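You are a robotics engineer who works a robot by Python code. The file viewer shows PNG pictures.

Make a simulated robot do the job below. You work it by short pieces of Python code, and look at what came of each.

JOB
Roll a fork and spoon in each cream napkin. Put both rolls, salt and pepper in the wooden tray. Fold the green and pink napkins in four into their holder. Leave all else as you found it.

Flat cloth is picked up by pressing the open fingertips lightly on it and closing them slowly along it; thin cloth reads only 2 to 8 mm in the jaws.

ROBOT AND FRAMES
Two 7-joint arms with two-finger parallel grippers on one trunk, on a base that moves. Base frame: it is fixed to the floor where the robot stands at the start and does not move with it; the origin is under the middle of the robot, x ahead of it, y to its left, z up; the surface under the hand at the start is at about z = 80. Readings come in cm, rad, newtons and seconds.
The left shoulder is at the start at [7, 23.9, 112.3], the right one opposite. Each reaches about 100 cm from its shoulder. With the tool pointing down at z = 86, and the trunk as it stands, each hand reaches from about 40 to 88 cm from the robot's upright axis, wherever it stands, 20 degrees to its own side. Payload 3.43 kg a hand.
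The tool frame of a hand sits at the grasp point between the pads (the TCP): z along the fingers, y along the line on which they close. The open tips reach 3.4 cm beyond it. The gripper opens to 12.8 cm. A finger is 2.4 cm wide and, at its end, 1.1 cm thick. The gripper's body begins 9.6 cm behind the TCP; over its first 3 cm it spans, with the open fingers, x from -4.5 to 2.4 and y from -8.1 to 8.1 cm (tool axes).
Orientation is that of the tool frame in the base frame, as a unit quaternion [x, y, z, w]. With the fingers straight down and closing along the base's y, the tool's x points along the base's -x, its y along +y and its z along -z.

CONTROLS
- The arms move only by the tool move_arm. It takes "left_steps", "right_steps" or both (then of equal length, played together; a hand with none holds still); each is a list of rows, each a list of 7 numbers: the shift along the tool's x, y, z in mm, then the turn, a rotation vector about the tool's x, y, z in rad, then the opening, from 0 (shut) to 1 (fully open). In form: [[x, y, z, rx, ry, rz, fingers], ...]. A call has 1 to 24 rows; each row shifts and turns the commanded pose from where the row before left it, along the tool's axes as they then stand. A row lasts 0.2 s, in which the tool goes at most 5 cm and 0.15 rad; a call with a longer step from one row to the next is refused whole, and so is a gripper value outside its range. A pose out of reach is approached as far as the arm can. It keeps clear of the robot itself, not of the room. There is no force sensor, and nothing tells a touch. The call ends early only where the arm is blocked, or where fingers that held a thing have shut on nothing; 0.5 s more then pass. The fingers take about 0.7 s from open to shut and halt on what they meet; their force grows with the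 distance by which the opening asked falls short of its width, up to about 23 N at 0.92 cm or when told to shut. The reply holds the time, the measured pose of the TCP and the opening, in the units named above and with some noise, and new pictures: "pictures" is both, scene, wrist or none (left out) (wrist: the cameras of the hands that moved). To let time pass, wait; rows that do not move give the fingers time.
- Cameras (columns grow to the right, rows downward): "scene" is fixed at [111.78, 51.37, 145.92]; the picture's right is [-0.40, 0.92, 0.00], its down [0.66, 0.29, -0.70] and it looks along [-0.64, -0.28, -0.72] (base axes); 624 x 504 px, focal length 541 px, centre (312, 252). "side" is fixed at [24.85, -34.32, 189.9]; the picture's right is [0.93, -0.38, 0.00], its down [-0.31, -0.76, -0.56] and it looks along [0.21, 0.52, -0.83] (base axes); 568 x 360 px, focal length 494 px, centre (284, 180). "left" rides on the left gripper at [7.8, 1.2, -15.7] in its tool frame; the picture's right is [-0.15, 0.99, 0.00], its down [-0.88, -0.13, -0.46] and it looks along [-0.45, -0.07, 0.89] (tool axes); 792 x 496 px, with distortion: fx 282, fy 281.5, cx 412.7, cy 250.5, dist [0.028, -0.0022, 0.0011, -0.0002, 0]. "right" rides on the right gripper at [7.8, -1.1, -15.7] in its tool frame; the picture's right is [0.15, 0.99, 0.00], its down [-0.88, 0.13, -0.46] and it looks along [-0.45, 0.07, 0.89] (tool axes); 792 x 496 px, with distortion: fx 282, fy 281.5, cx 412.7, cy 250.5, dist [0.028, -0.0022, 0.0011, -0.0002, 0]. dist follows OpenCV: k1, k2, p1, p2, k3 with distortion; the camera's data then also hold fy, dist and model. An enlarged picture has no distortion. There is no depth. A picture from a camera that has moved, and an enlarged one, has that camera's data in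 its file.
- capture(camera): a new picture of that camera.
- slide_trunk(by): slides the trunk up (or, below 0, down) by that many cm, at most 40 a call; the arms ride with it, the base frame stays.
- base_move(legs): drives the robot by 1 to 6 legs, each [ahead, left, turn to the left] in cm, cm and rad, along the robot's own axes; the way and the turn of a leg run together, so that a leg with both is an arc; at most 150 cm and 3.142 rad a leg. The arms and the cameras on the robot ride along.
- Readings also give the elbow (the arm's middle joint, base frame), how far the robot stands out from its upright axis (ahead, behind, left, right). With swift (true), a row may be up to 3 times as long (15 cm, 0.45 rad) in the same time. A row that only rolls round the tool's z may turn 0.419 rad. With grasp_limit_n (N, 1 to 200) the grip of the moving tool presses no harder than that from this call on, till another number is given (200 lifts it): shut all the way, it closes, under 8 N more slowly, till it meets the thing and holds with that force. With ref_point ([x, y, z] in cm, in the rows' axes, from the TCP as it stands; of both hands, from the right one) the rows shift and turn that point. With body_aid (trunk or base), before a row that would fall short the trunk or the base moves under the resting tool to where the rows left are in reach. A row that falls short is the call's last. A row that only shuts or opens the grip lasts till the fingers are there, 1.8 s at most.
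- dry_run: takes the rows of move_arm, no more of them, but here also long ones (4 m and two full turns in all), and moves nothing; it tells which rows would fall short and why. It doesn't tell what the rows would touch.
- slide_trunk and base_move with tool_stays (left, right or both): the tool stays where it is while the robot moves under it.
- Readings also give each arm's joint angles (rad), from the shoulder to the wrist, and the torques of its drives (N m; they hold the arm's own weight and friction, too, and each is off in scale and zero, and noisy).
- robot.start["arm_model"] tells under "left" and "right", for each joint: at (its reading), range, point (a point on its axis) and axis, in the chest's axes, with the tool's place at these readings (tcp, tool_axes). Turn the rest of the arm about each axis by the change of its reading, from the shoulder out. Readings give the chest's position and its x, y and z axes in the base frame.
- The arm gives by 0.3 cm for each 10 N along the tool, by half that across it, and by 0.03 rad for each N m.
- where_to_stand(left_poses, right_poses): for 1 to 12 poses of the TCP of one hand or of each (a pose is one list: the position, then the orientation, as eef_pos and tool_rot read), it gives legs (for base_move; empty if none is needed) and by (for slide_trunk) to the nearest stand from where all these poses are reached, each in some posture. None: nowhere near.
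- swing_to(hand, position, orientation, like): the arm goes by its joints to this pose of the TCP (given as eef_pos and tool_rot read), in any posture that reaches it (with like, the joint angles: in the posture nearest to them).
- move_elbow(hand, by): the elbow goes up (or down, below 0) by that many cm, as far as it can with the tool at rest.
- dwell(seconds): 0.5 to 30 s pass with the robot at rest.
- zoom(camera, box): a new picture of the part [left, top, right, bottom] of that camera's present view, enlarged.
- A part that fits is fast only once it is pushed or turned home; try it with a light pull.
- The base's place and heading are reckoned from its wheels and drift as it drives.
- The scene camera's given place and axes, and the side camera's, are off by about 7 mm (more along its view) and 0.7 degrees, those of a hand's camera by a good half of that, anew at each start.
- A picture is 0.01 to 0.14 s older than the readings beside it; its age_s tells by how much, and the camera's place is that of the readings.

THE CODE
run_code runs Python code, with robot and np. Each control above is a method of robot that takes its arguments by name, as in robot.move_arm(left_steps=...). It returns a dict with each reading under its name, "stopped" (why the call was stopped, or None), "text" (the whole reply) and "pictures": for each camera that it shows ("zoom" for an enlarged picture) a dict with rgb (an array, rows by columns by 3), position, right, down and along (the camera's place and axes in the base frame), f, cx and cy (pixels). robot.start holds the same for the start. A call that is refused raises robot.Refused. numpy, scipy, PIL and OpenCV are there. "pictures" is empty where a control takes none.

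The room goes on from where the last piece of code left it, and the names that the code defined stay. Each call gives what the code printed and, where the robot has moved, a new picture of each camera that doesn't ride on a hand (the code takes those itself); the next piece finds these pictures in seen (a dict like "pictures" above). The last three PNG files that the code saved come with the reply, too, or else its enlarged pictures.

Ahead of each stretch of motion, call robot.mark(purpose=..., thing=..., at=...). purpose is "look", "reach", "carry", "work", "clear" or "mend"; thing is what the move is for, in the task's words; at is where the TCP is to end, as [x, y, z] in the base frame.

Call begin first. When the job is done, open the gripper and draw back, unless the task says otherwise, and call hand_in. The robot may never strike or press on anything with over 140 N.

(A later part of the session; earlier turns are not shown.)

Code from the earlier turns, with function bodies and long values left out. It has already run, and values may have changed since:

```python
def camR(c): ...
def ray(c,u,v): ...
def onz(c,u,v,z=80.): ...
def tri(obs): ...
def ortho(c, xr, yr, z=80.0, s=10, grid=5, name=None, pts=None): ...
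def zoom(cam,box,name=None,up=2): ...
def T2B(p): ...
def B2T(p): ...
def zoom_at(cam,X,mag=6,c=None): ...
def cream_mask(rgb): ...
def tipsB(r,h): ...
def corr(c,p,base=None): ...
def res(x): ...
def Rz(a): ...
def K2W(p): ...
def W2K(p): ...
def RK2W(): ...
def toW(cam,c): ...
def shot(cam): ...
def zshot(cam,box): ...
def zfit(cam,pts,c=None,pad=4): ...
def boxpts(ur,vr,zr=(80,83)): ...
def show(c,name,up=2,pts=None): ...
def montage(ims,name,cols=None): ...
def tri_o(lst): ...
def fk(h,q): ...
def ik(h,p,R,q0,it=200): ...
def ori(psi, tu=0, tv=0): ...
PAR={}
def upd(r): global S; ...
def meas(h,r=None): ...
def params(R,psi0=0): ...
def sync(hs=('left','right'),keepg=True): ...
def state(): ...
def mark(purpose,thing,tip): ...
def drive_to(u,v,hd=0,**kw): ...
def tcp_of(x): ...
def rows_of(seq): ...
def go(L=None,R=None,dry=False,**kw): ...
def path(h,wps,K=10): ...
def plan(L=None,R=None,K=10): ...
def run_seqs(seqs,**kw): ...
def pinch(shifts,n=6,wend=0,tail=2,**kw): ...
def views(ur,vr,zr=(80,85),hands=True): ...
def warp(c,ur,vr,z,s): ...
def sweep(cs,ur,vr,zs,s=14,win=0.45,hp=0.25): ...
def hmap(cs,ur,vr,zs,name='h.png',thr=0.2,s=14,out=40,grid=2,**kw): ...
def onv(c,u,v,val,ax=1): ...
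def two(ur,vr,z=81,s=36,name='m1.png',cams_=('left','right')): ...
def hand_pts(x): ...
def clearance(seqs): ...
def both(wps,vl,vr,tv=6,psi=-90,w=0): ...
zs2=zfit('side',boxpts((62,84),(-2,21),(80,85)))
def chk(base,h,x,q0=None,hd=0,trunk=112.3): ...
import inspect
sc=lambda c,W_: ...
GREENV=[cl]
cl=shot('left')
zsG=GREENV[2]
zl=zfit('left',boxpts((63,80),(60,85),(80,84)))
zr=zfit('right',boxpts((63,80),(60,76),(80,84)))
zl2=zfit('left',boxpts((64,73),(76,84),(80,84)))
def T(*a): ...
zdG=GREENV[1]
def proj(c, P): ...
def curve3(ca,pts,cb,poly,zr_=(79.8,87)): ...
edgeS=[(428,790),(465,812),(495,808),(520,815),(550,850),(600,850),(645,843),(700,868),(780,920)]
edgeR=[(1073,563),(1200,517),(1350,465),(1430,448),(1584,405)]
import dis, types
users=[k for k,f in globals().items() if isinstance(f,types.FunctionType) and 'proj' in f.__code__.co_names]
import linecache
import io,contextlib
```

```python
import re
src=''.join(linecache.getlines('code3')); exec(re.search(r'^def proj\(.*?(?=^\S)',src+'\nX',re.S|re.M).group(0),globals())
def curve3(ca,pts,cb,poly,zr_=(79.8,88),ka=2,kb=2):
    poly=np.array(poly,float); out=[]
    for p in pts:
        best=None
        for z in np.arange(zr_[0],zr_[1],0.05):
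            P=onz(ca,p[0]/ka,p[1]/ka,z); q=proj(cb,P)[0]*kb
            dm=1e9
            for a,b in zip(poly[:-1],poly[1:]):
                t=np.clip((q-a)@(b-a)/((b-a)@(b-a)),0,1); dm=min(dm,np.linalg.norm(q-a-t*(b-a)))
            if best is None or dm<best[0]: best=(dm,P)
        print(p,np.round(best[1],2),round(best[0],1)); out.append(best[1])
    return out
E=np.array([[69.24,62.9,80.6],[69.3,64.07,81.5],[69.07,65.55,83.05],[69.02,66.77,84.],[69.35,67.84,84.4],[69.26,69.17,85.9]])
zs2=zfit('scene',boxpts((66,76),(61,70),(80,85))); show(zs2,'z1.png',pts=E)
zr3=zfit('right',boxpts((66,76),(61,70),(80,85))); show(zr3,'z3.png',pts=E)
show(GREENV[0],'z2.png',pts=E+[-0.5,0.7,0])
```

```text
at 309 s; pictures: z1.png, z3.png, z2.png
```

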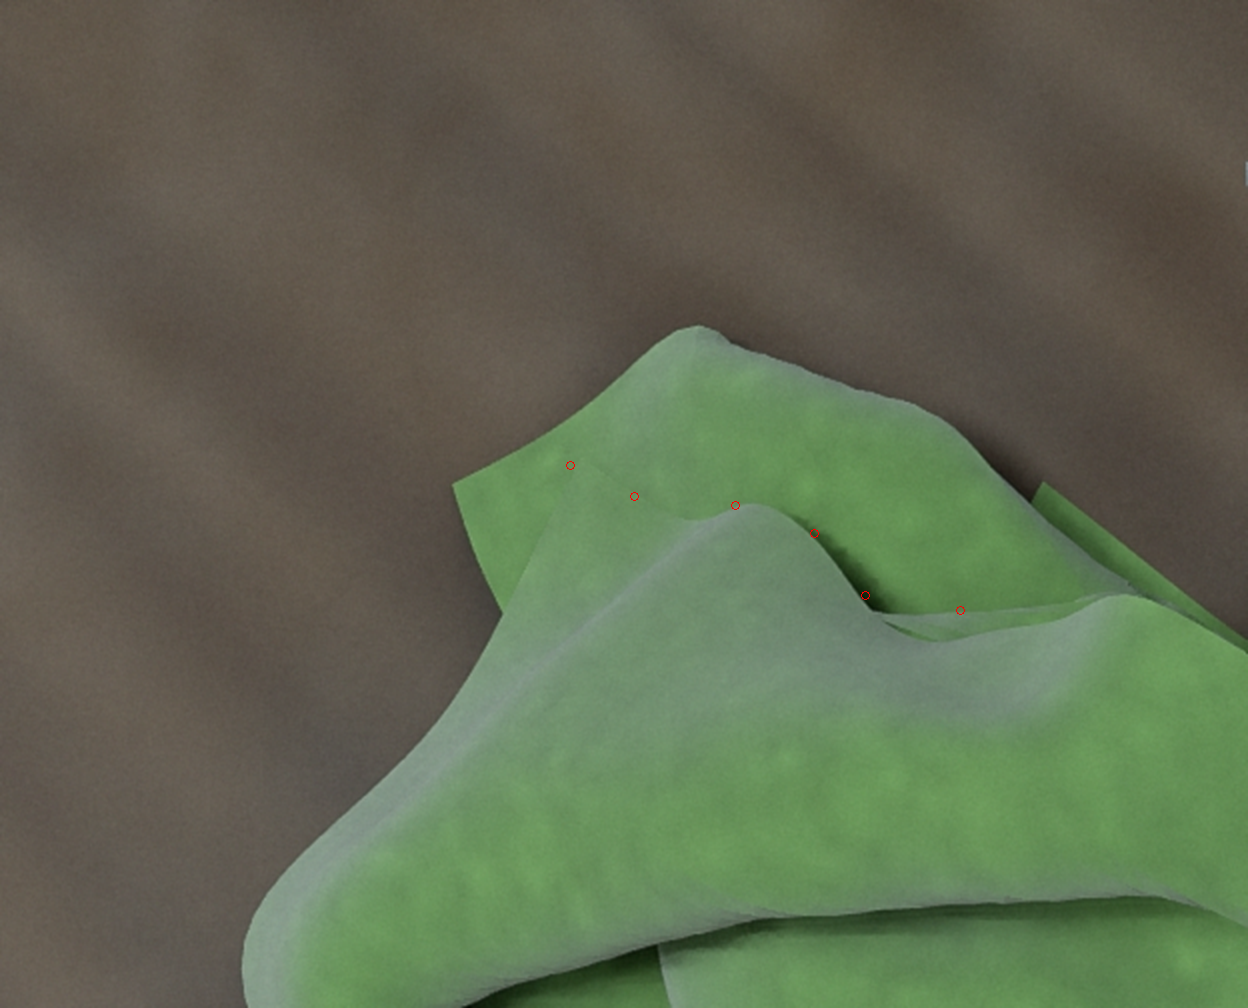

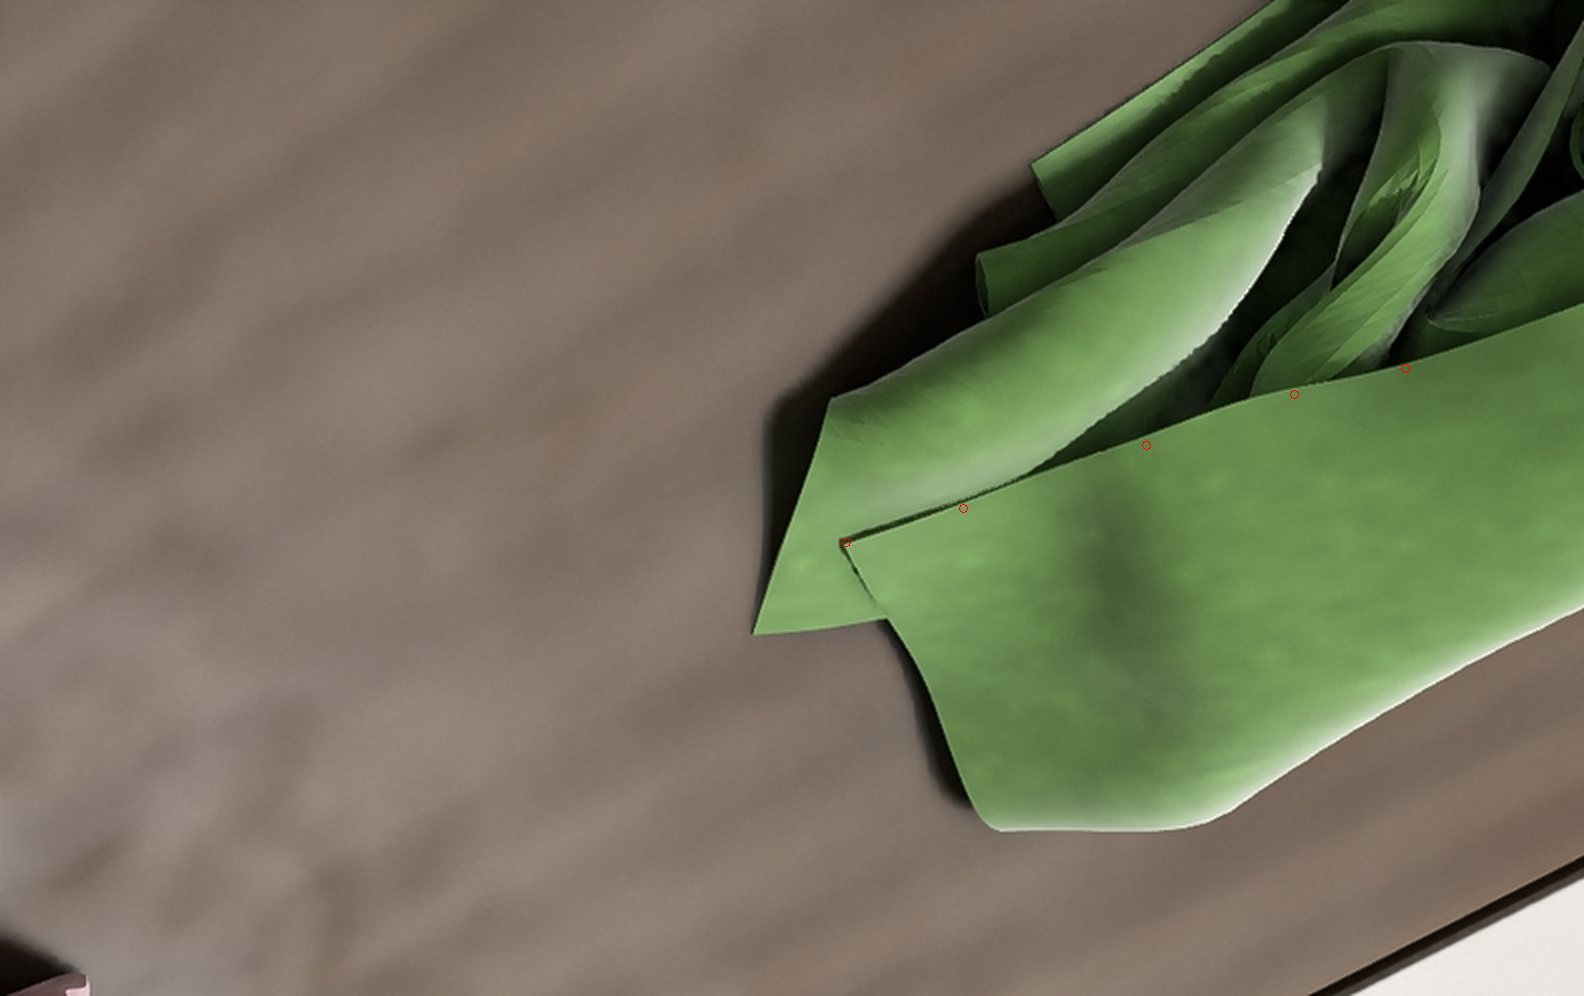

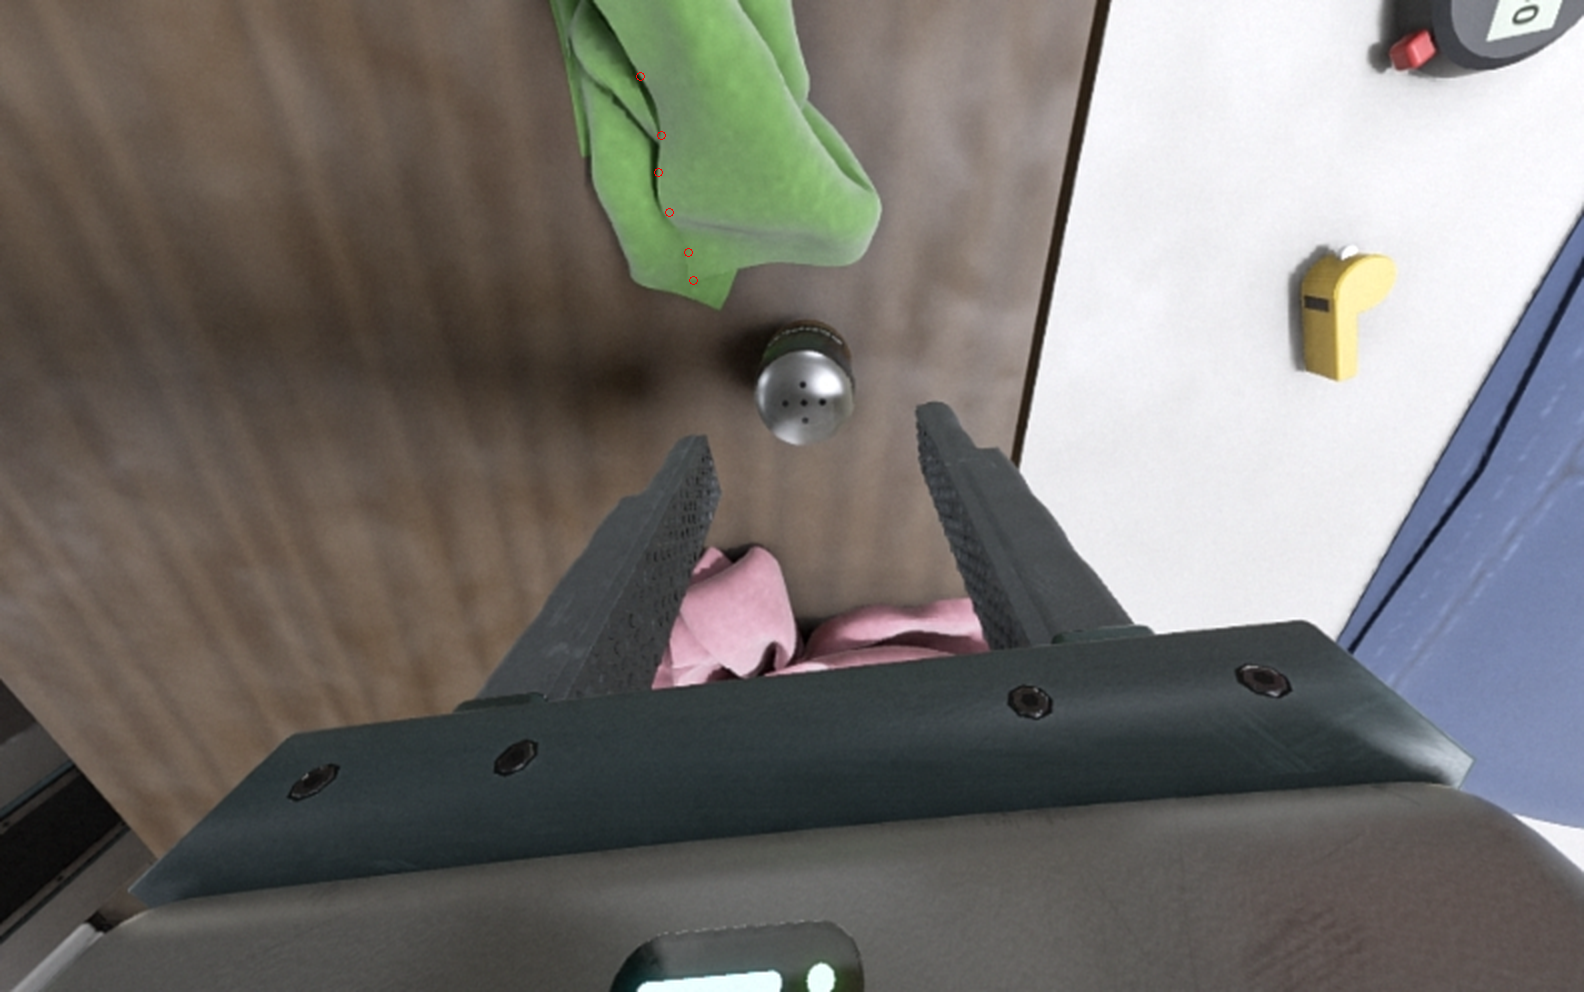

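```python
mark('reach','green napkin (top corner)',(71.4,64.7,80.9))
L=[(6,(67,88,98,-45,0,-8,3.8)),(4,())]
R=[(2,(56,42,96,-35,0,2,3.9)),(8,(71.4,64.0,88,4,0,12,3.9))]
seqs=go(L,R,dry=True); print(clearance(seqs))
```

```text
left rows 11 max step 24.0 0.14
right rows 11 max step 38.6 0.089
every row is in reach
[24.9 25.3 25.8 25.7 25.5 25.1 24.2 22.3 20.1 18.3 16.9 16.1]
at 309 s; pictures: scene, side
```

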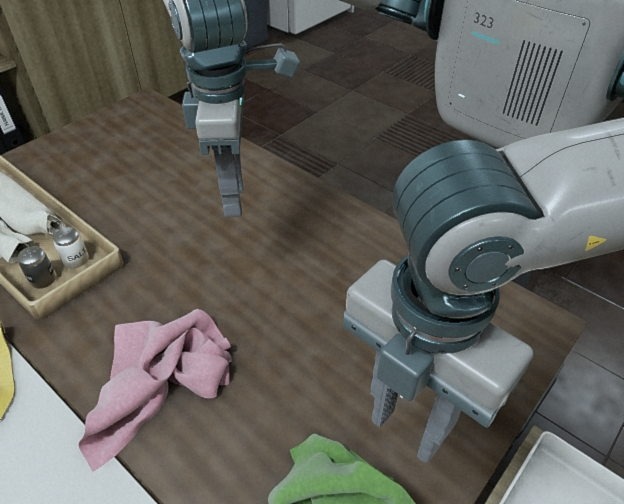

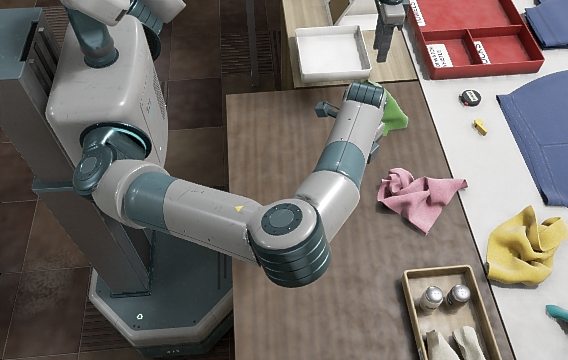

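```python
L=[(7,(67,85,98,-45,0,-5,3.8)),(3,())]
go(L,R)
zr=zfit('right',boxpts((66,77),(60,70),(80,85)))
fp=[[70.2,62.75,80.5],[72.6,62.9,80.5],[70.1,66.5,83],[72.5,66.7,83]]
show(zr,'z1.png',pts=np.r_[E,fp])
cl=shot('left'); show(cl,'l.png'); HOLDV=[cl]
```

```text
left tip [66.96 85.07 97.88] ori [-45.    0.   -5.2] w 4.01 | err [-0.04  0.07 -0.12] q [ 2.04  0.7  -2.03  1.38  2.01 -1.45 -0.21]
right tip [71.51 64.07 88.02] ori [ 3.6  0.1 12. ] w 4.02 | err [0.11 0.07 0.02] q [ 1.68 -0.01 -1.73  0.91 -1.26  1.34 -2.32]
base [-1.9 53.6] -0.09 t 312.8
at 313 s; pictures: scene, side, z1.png, l.png
```

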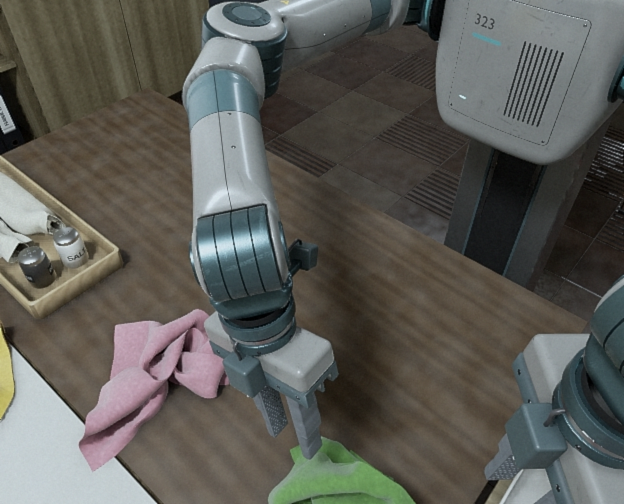

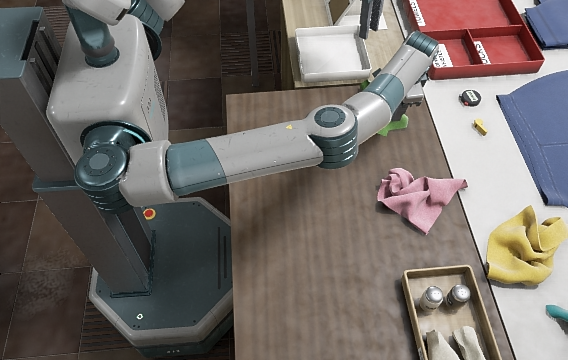

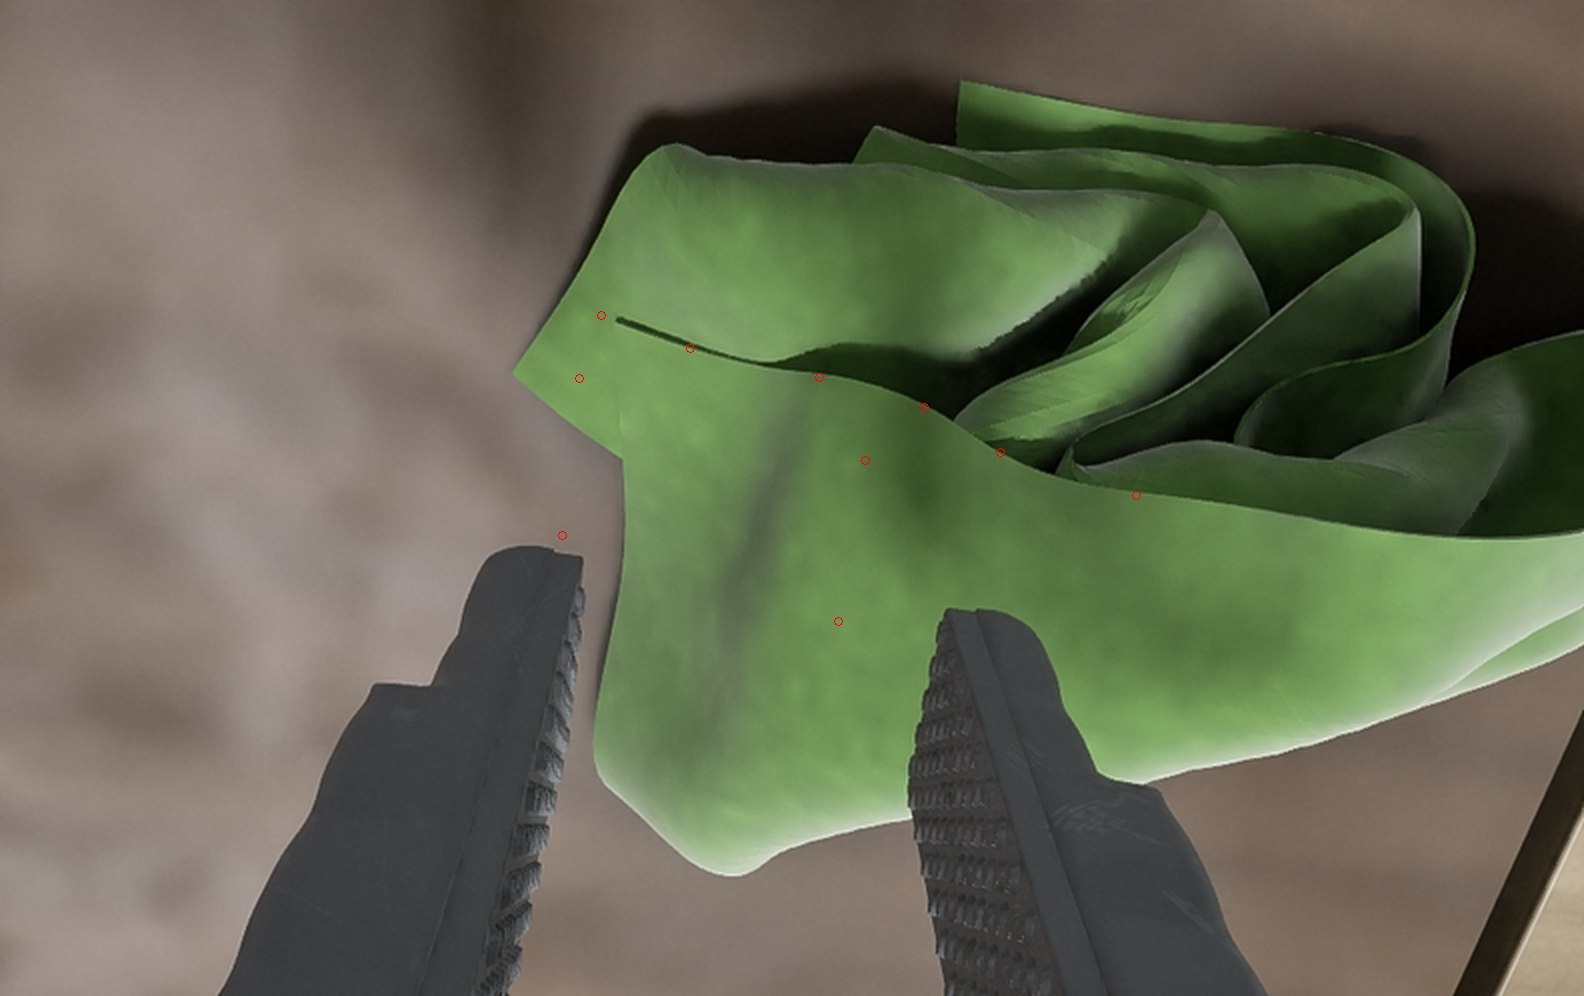

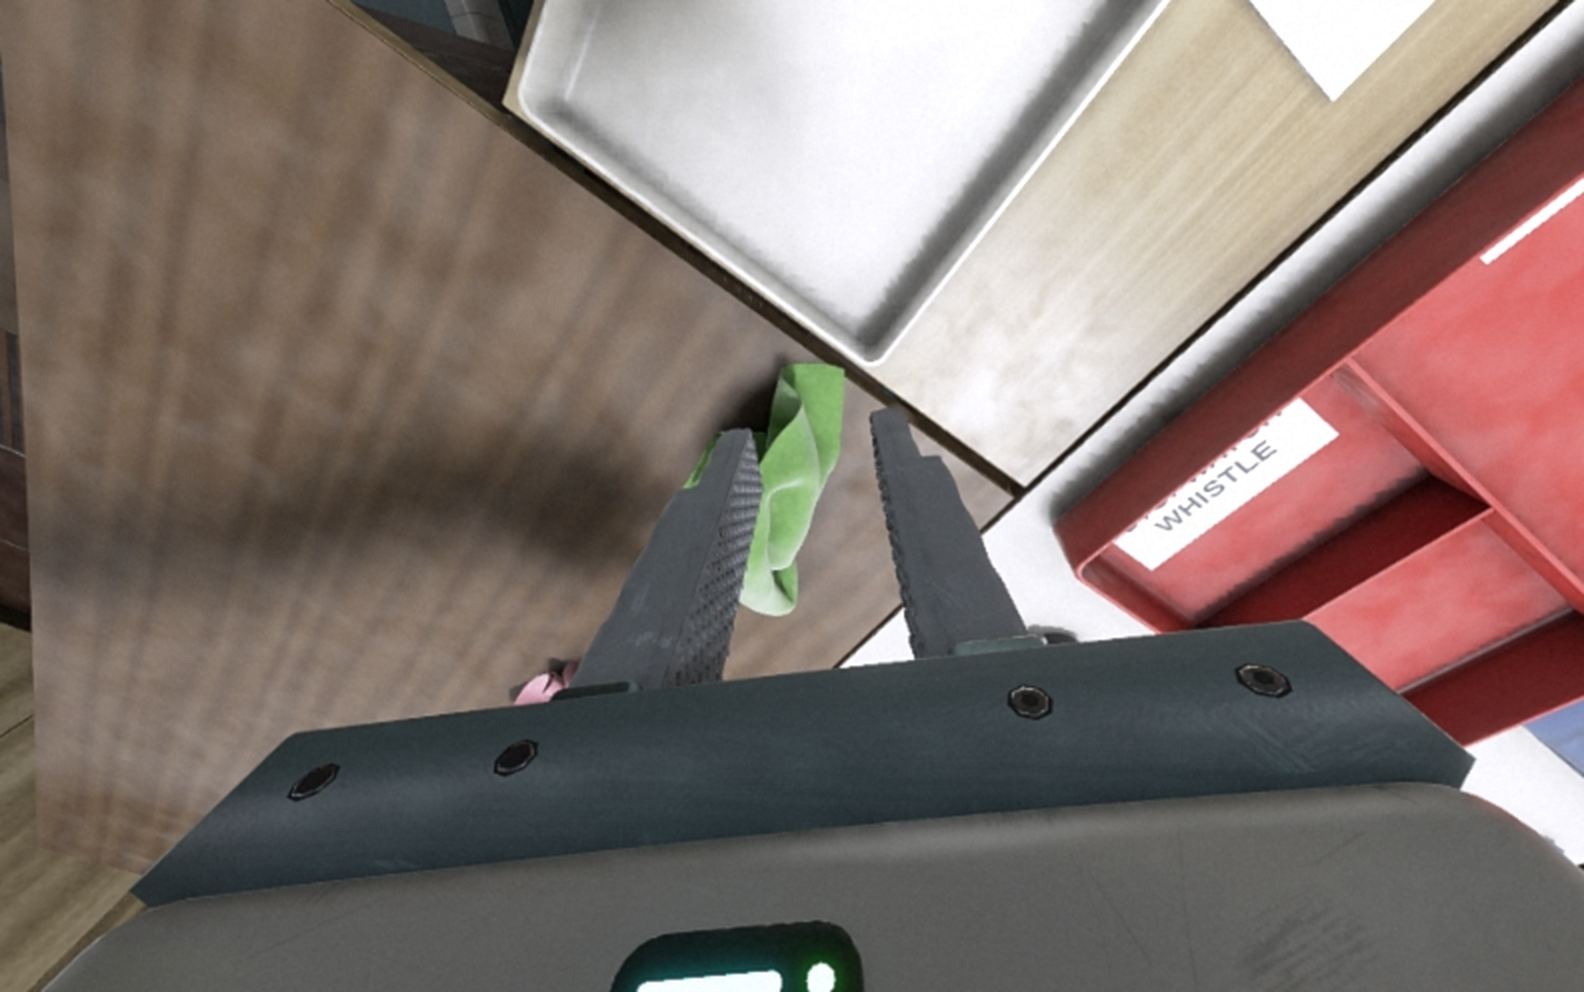

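```python
PAR['right'][6]=4.0
go(None,[(2,(71.35,64.5,84.0,4,0,12,4.0)),(3,(71.35,64.75,80.95,4,0,12,4.0))])
zr=zfit('right',boxpts((66,77),(60,70),(80,85))); show(zr,'z1.png')
zs2=zfit('scene',boxpts((66,76),(61,70),(80,85))); show(zs2,'z2.png')
```

```text
left tip [66.96 85.08 97.88] ori [-45.    0.   -5.2] w 4.01 | err [-0.04  0.08 -0.12] q [ 2.04  0.7  -2.03  1.38  2.01 -1.45 -0.21]
right tip [71.4  64.81 80.98] ori [ 3.6  0.1 12. ] w 4.02 | err [0.05 0.06 0.03] q [ 1.58 -0.04 -1.76  0.88 -1.31  1.26 -2.33]
base [-1.9 53.6] -0.09 t 314.2
at 314 s; pictures: scene, side, z1.png, z2.png
```

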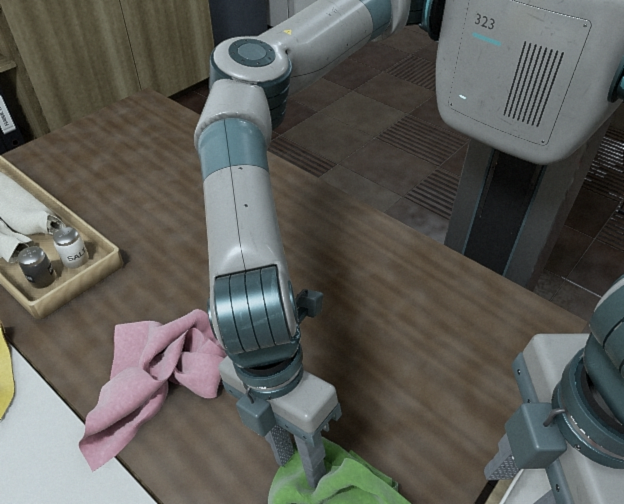

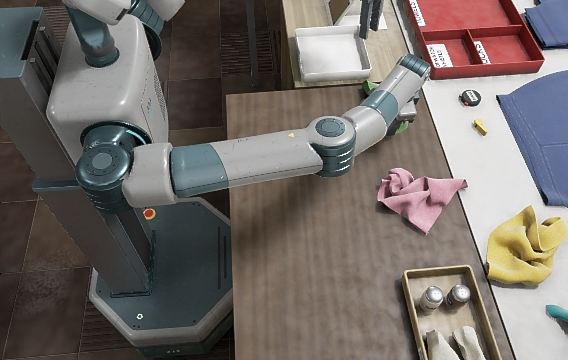

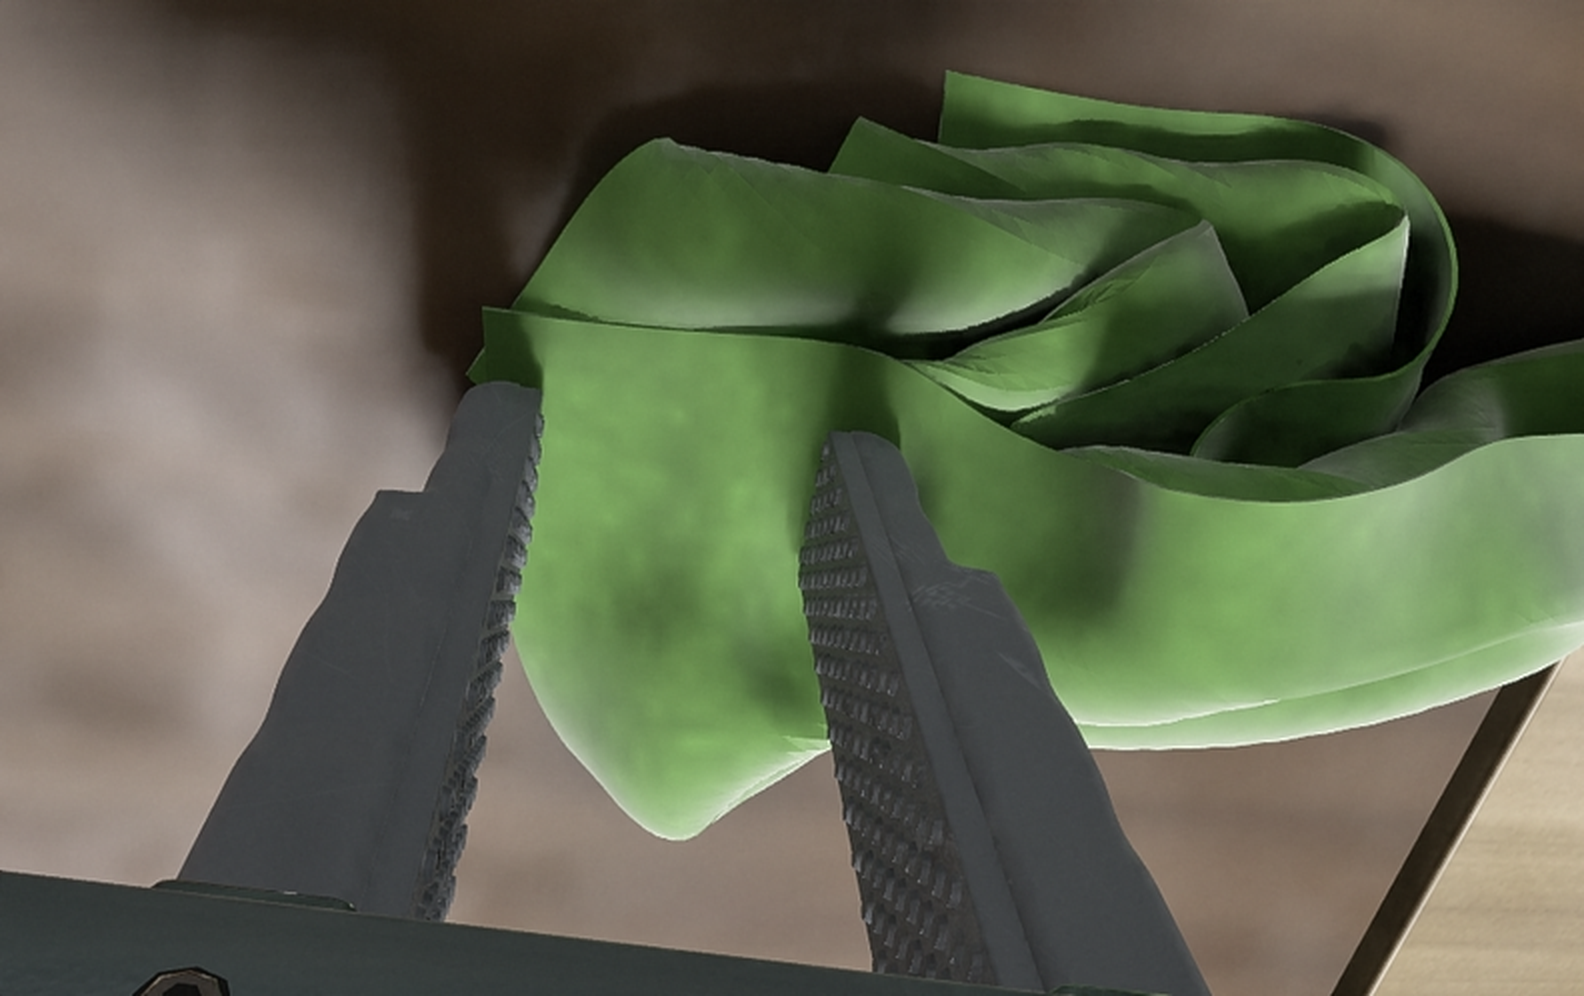

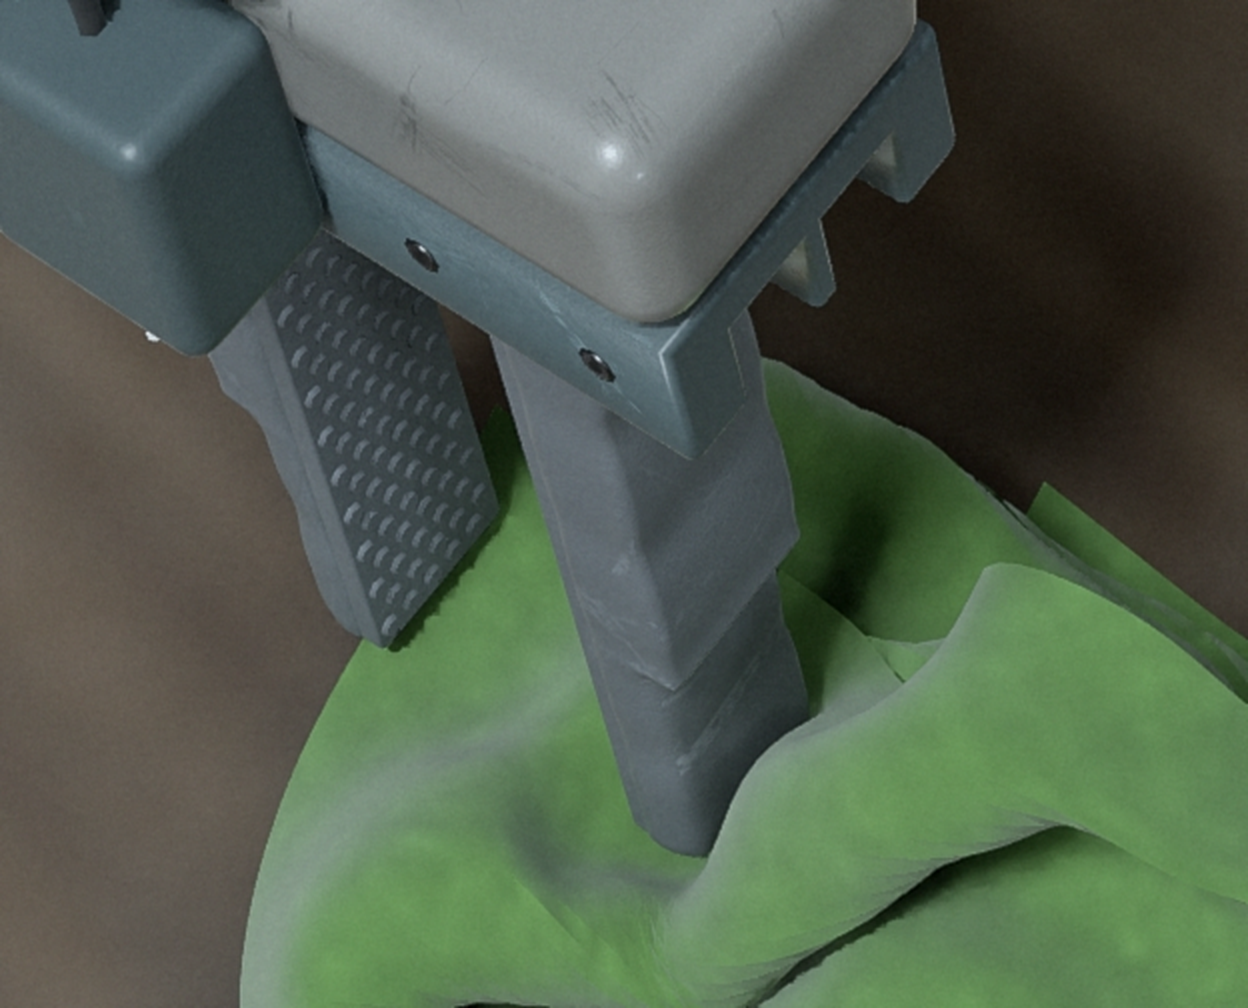

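```python
seq=go(None,[(2,(71.55,64.7,80.45,4,-6,7,4.0))],dry=True)
go(None,[(2,(71.55,64.7,80.45,4,-6,7,4.0))])
zr=zfit('right',boxpts((66,77),(60,70),(80,85))); show(zr,'z1.png')
```

```text
right rows 2 max step 3.9 0.068
every row is in reach
left tip [66.99 85.06 97.92] ori [-45.1   0.   -5.2] w 4.01 | err [-0.01  0.06 -0.08] q [ 2.04  0.7  -2.02  1.38  2.01 -1.45 -0.21]
right tip [71.7  64.81 80.54] ori [ 3.8 -5.9  7. ] w 4.02 | err [0.15 0.11 0.09] q [ 1.55 -0.22 -1.76  0.49 -1.26  1.46 -2.53]
base [-1.9 53.6] -0.09 t 315.6
at 316 s; pictures: scene, side, z1.png
```

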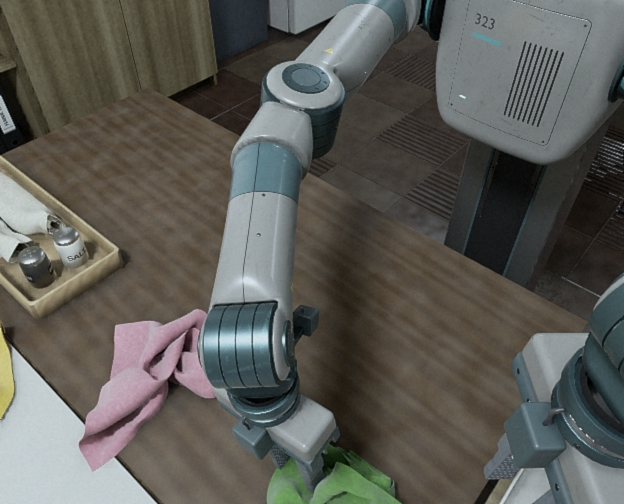

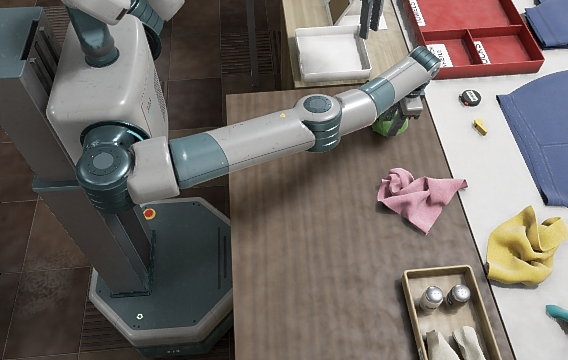

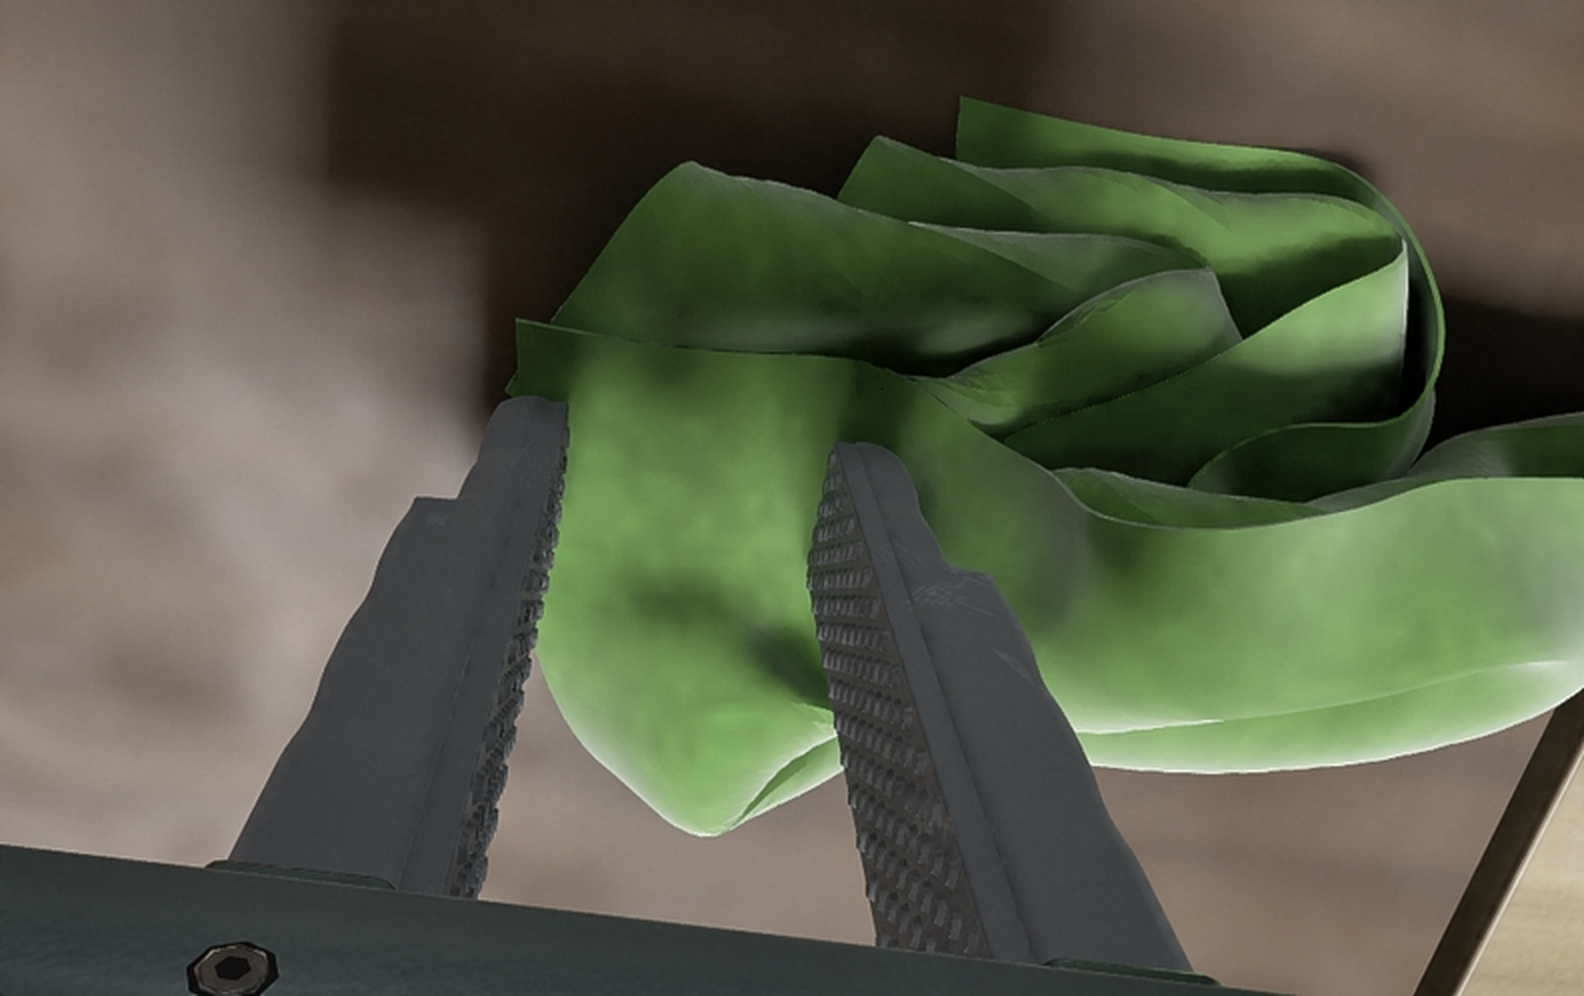

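```python
pinch({'right':(-0.1,1.45)},grasp_limit_n=15)
state()
zr=zfit('right',boxpts((66,77),(60,70),(80,85))); show(zr,'z1.png')
zs2=zfit('scene',boxpts((66,76),(61,70),(80,85))); show(zs2,'z2.png')
```

```text
left tip [66.99 85.05 97.92] ori [-45.    0.   -5.2] w 4.01 | err [-0.01  0.05 -0.08] q [ 2.04  0.7  -2.02  1.38  2.01 -1.45 -0.21]
right tip [71.76 66.34 80.46] ori [ 3.9 -6.1  7. ] w 0.28 | err [0.31 0.19 0.01] q [ 1.53 -0.32 -1.76  0.29 -1.25  1.5  -2.62]
base [-1.9 53.6] -0.09 t 318.3
left tip [66.99 85.05 97.92] ori [-45.    0.   -5.2] w 4.01 | err [-0.01  0.05 -0.08] q [ 2.04  0.7  -2.02  1.38  2.01 -1.45 -0.21]
right tip [71.76 66.34 80.46] ori [ 3.9 -6.1  7. ] w 0.28 | err [0.31 0.19 0.01] q [ 1.53 -0.32 -1.76  0.29 -1.25  1.5  -2.62]
base [-1.9 53.6] -0.09 t 318.3
at 318 s; pictures: scene, side, z1.png, z2.png
```

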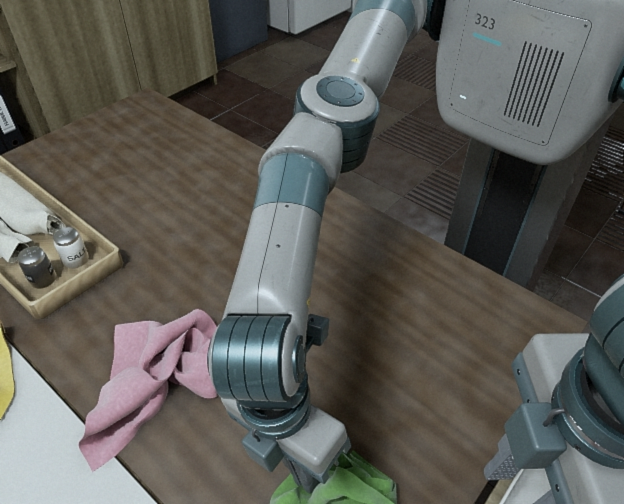

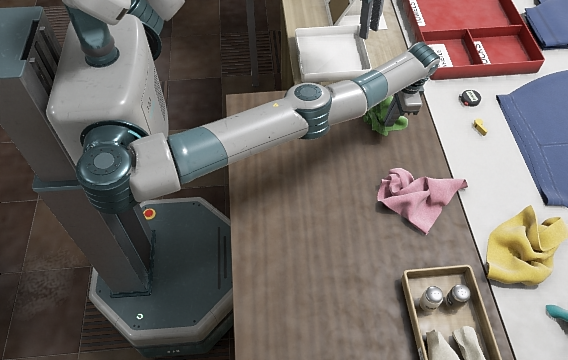

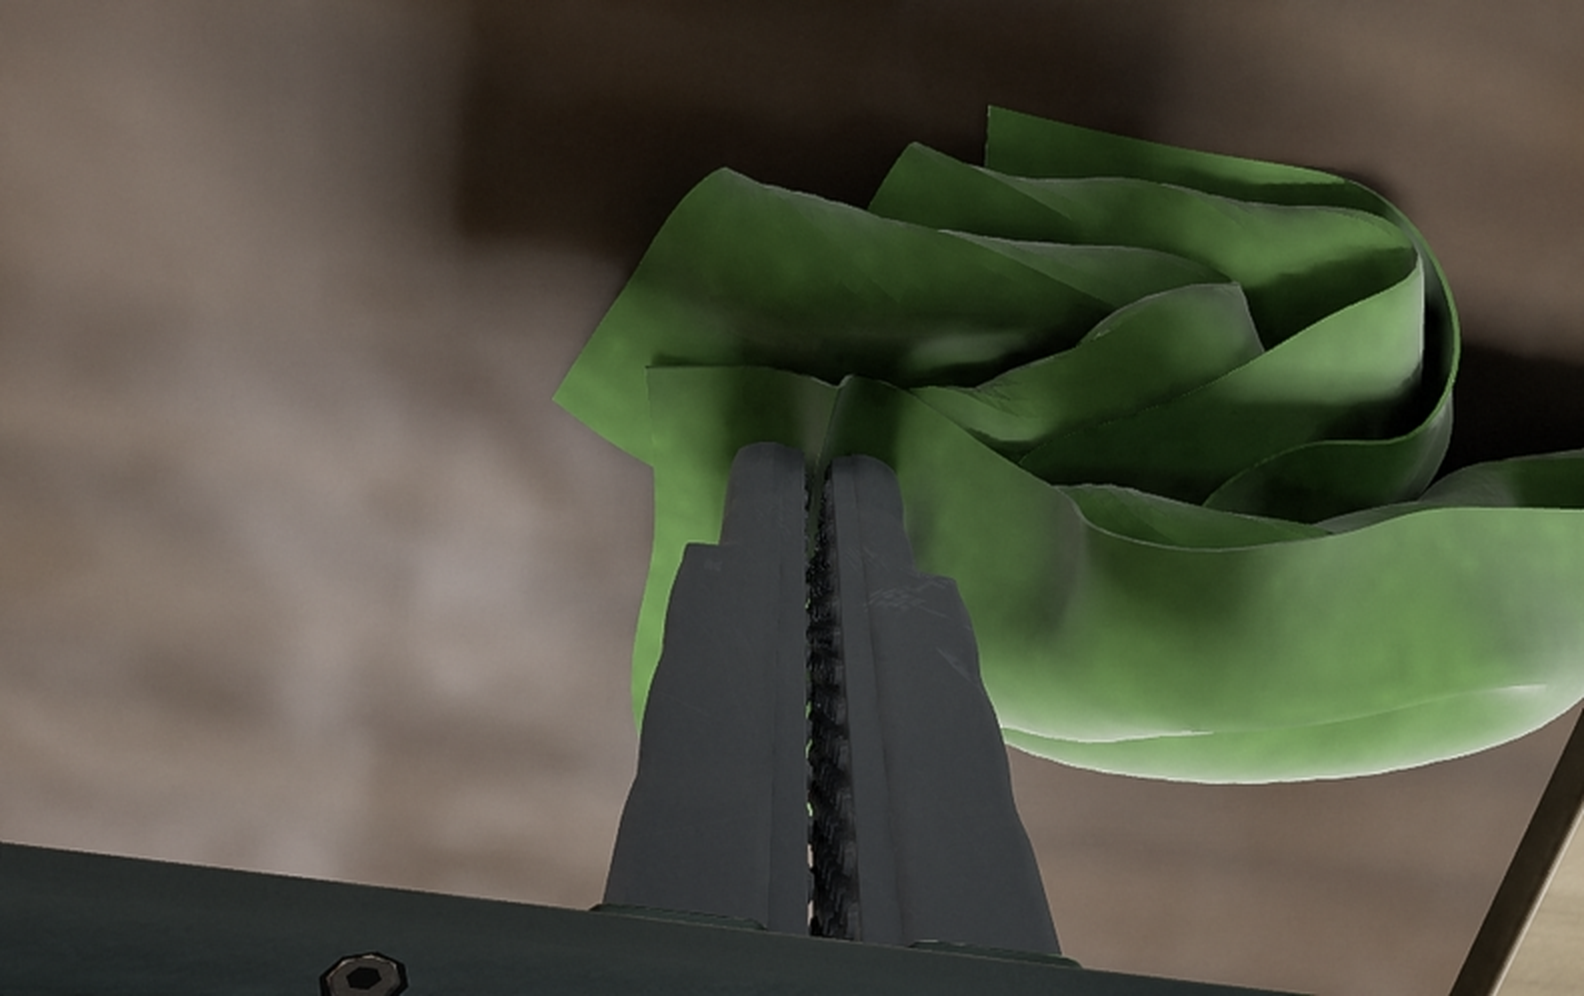

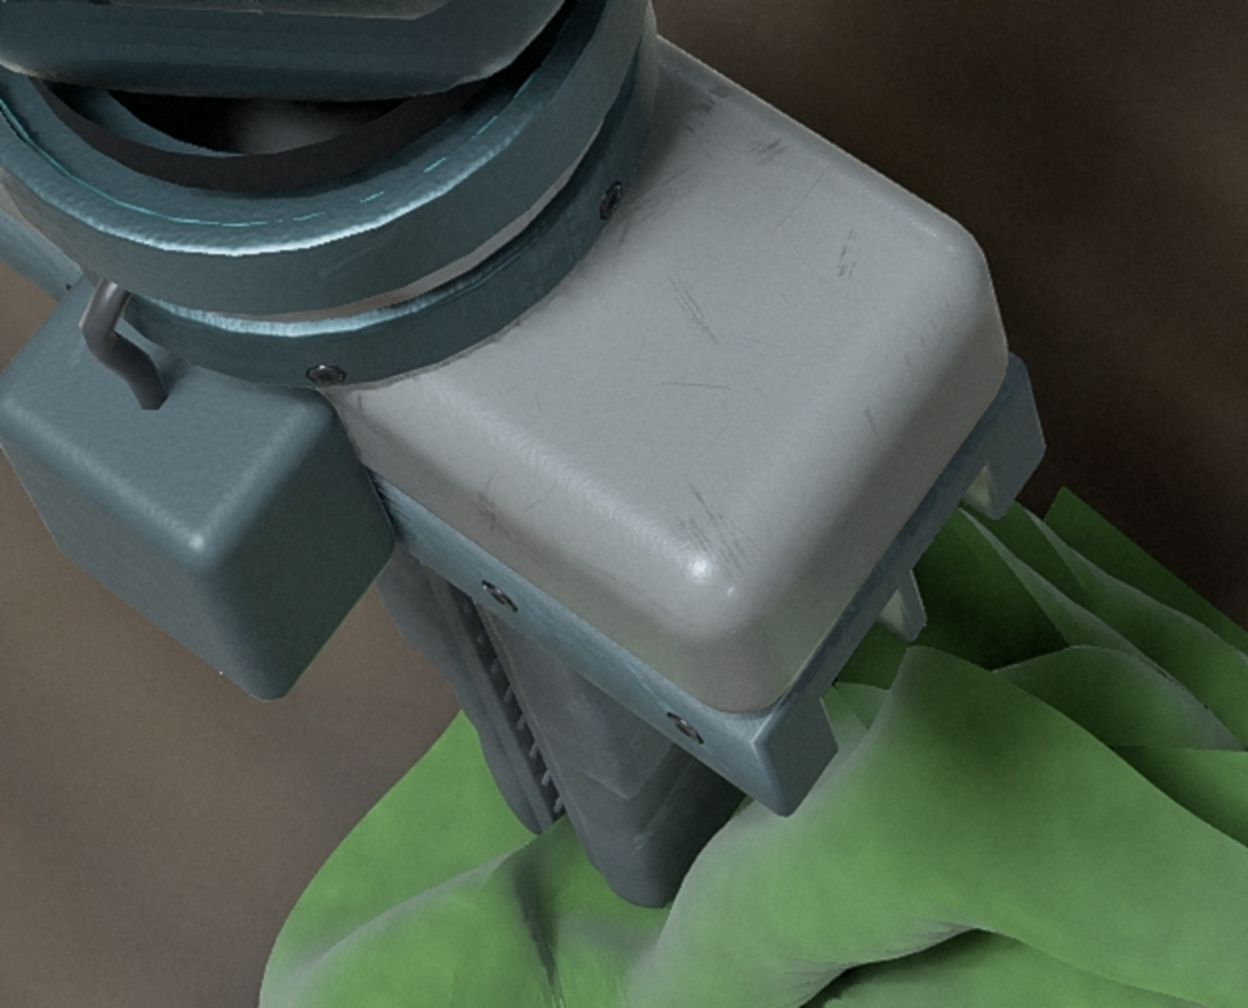

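```python
mark('work','green napkin (open it out)',(66,63,93))
go(None,[(3,(70.8,65.6,85,2,0,8,0)),(4,(65,63,93,-15,0,6,0))])
c=shot('right'); show(c,'r.png')
zs2=zfit('scene',boxpts((60,80),(56,84),(80,94))); show(zs2,'z2.png')
zl=zfit('left',boxpts((60,80),(60,85),(80,88))); show(zl,'z1.png')
```

```text
left tip [67.02 85.08 97.88] ori [-45.    0.   -5.2] w 4.01 | err [ 0.02  0.08 -0.12] q [ 2.03  0.7  -2.03  1.38  2.01 -1.45 -0.21]
right tip [65.01 63.05 93.01] ori [-14.8  -0.1   6. ] w 0.28 | err [0.01 0.05 0.01] q [ 1.82  0.04 -1.78  1.2  -1.23  1.39 -1.77]
base [-1.9 53.6] -0.09 t 320.4
at 321 s; pictures: scene, side, r.png, z2.png, z1.png
```

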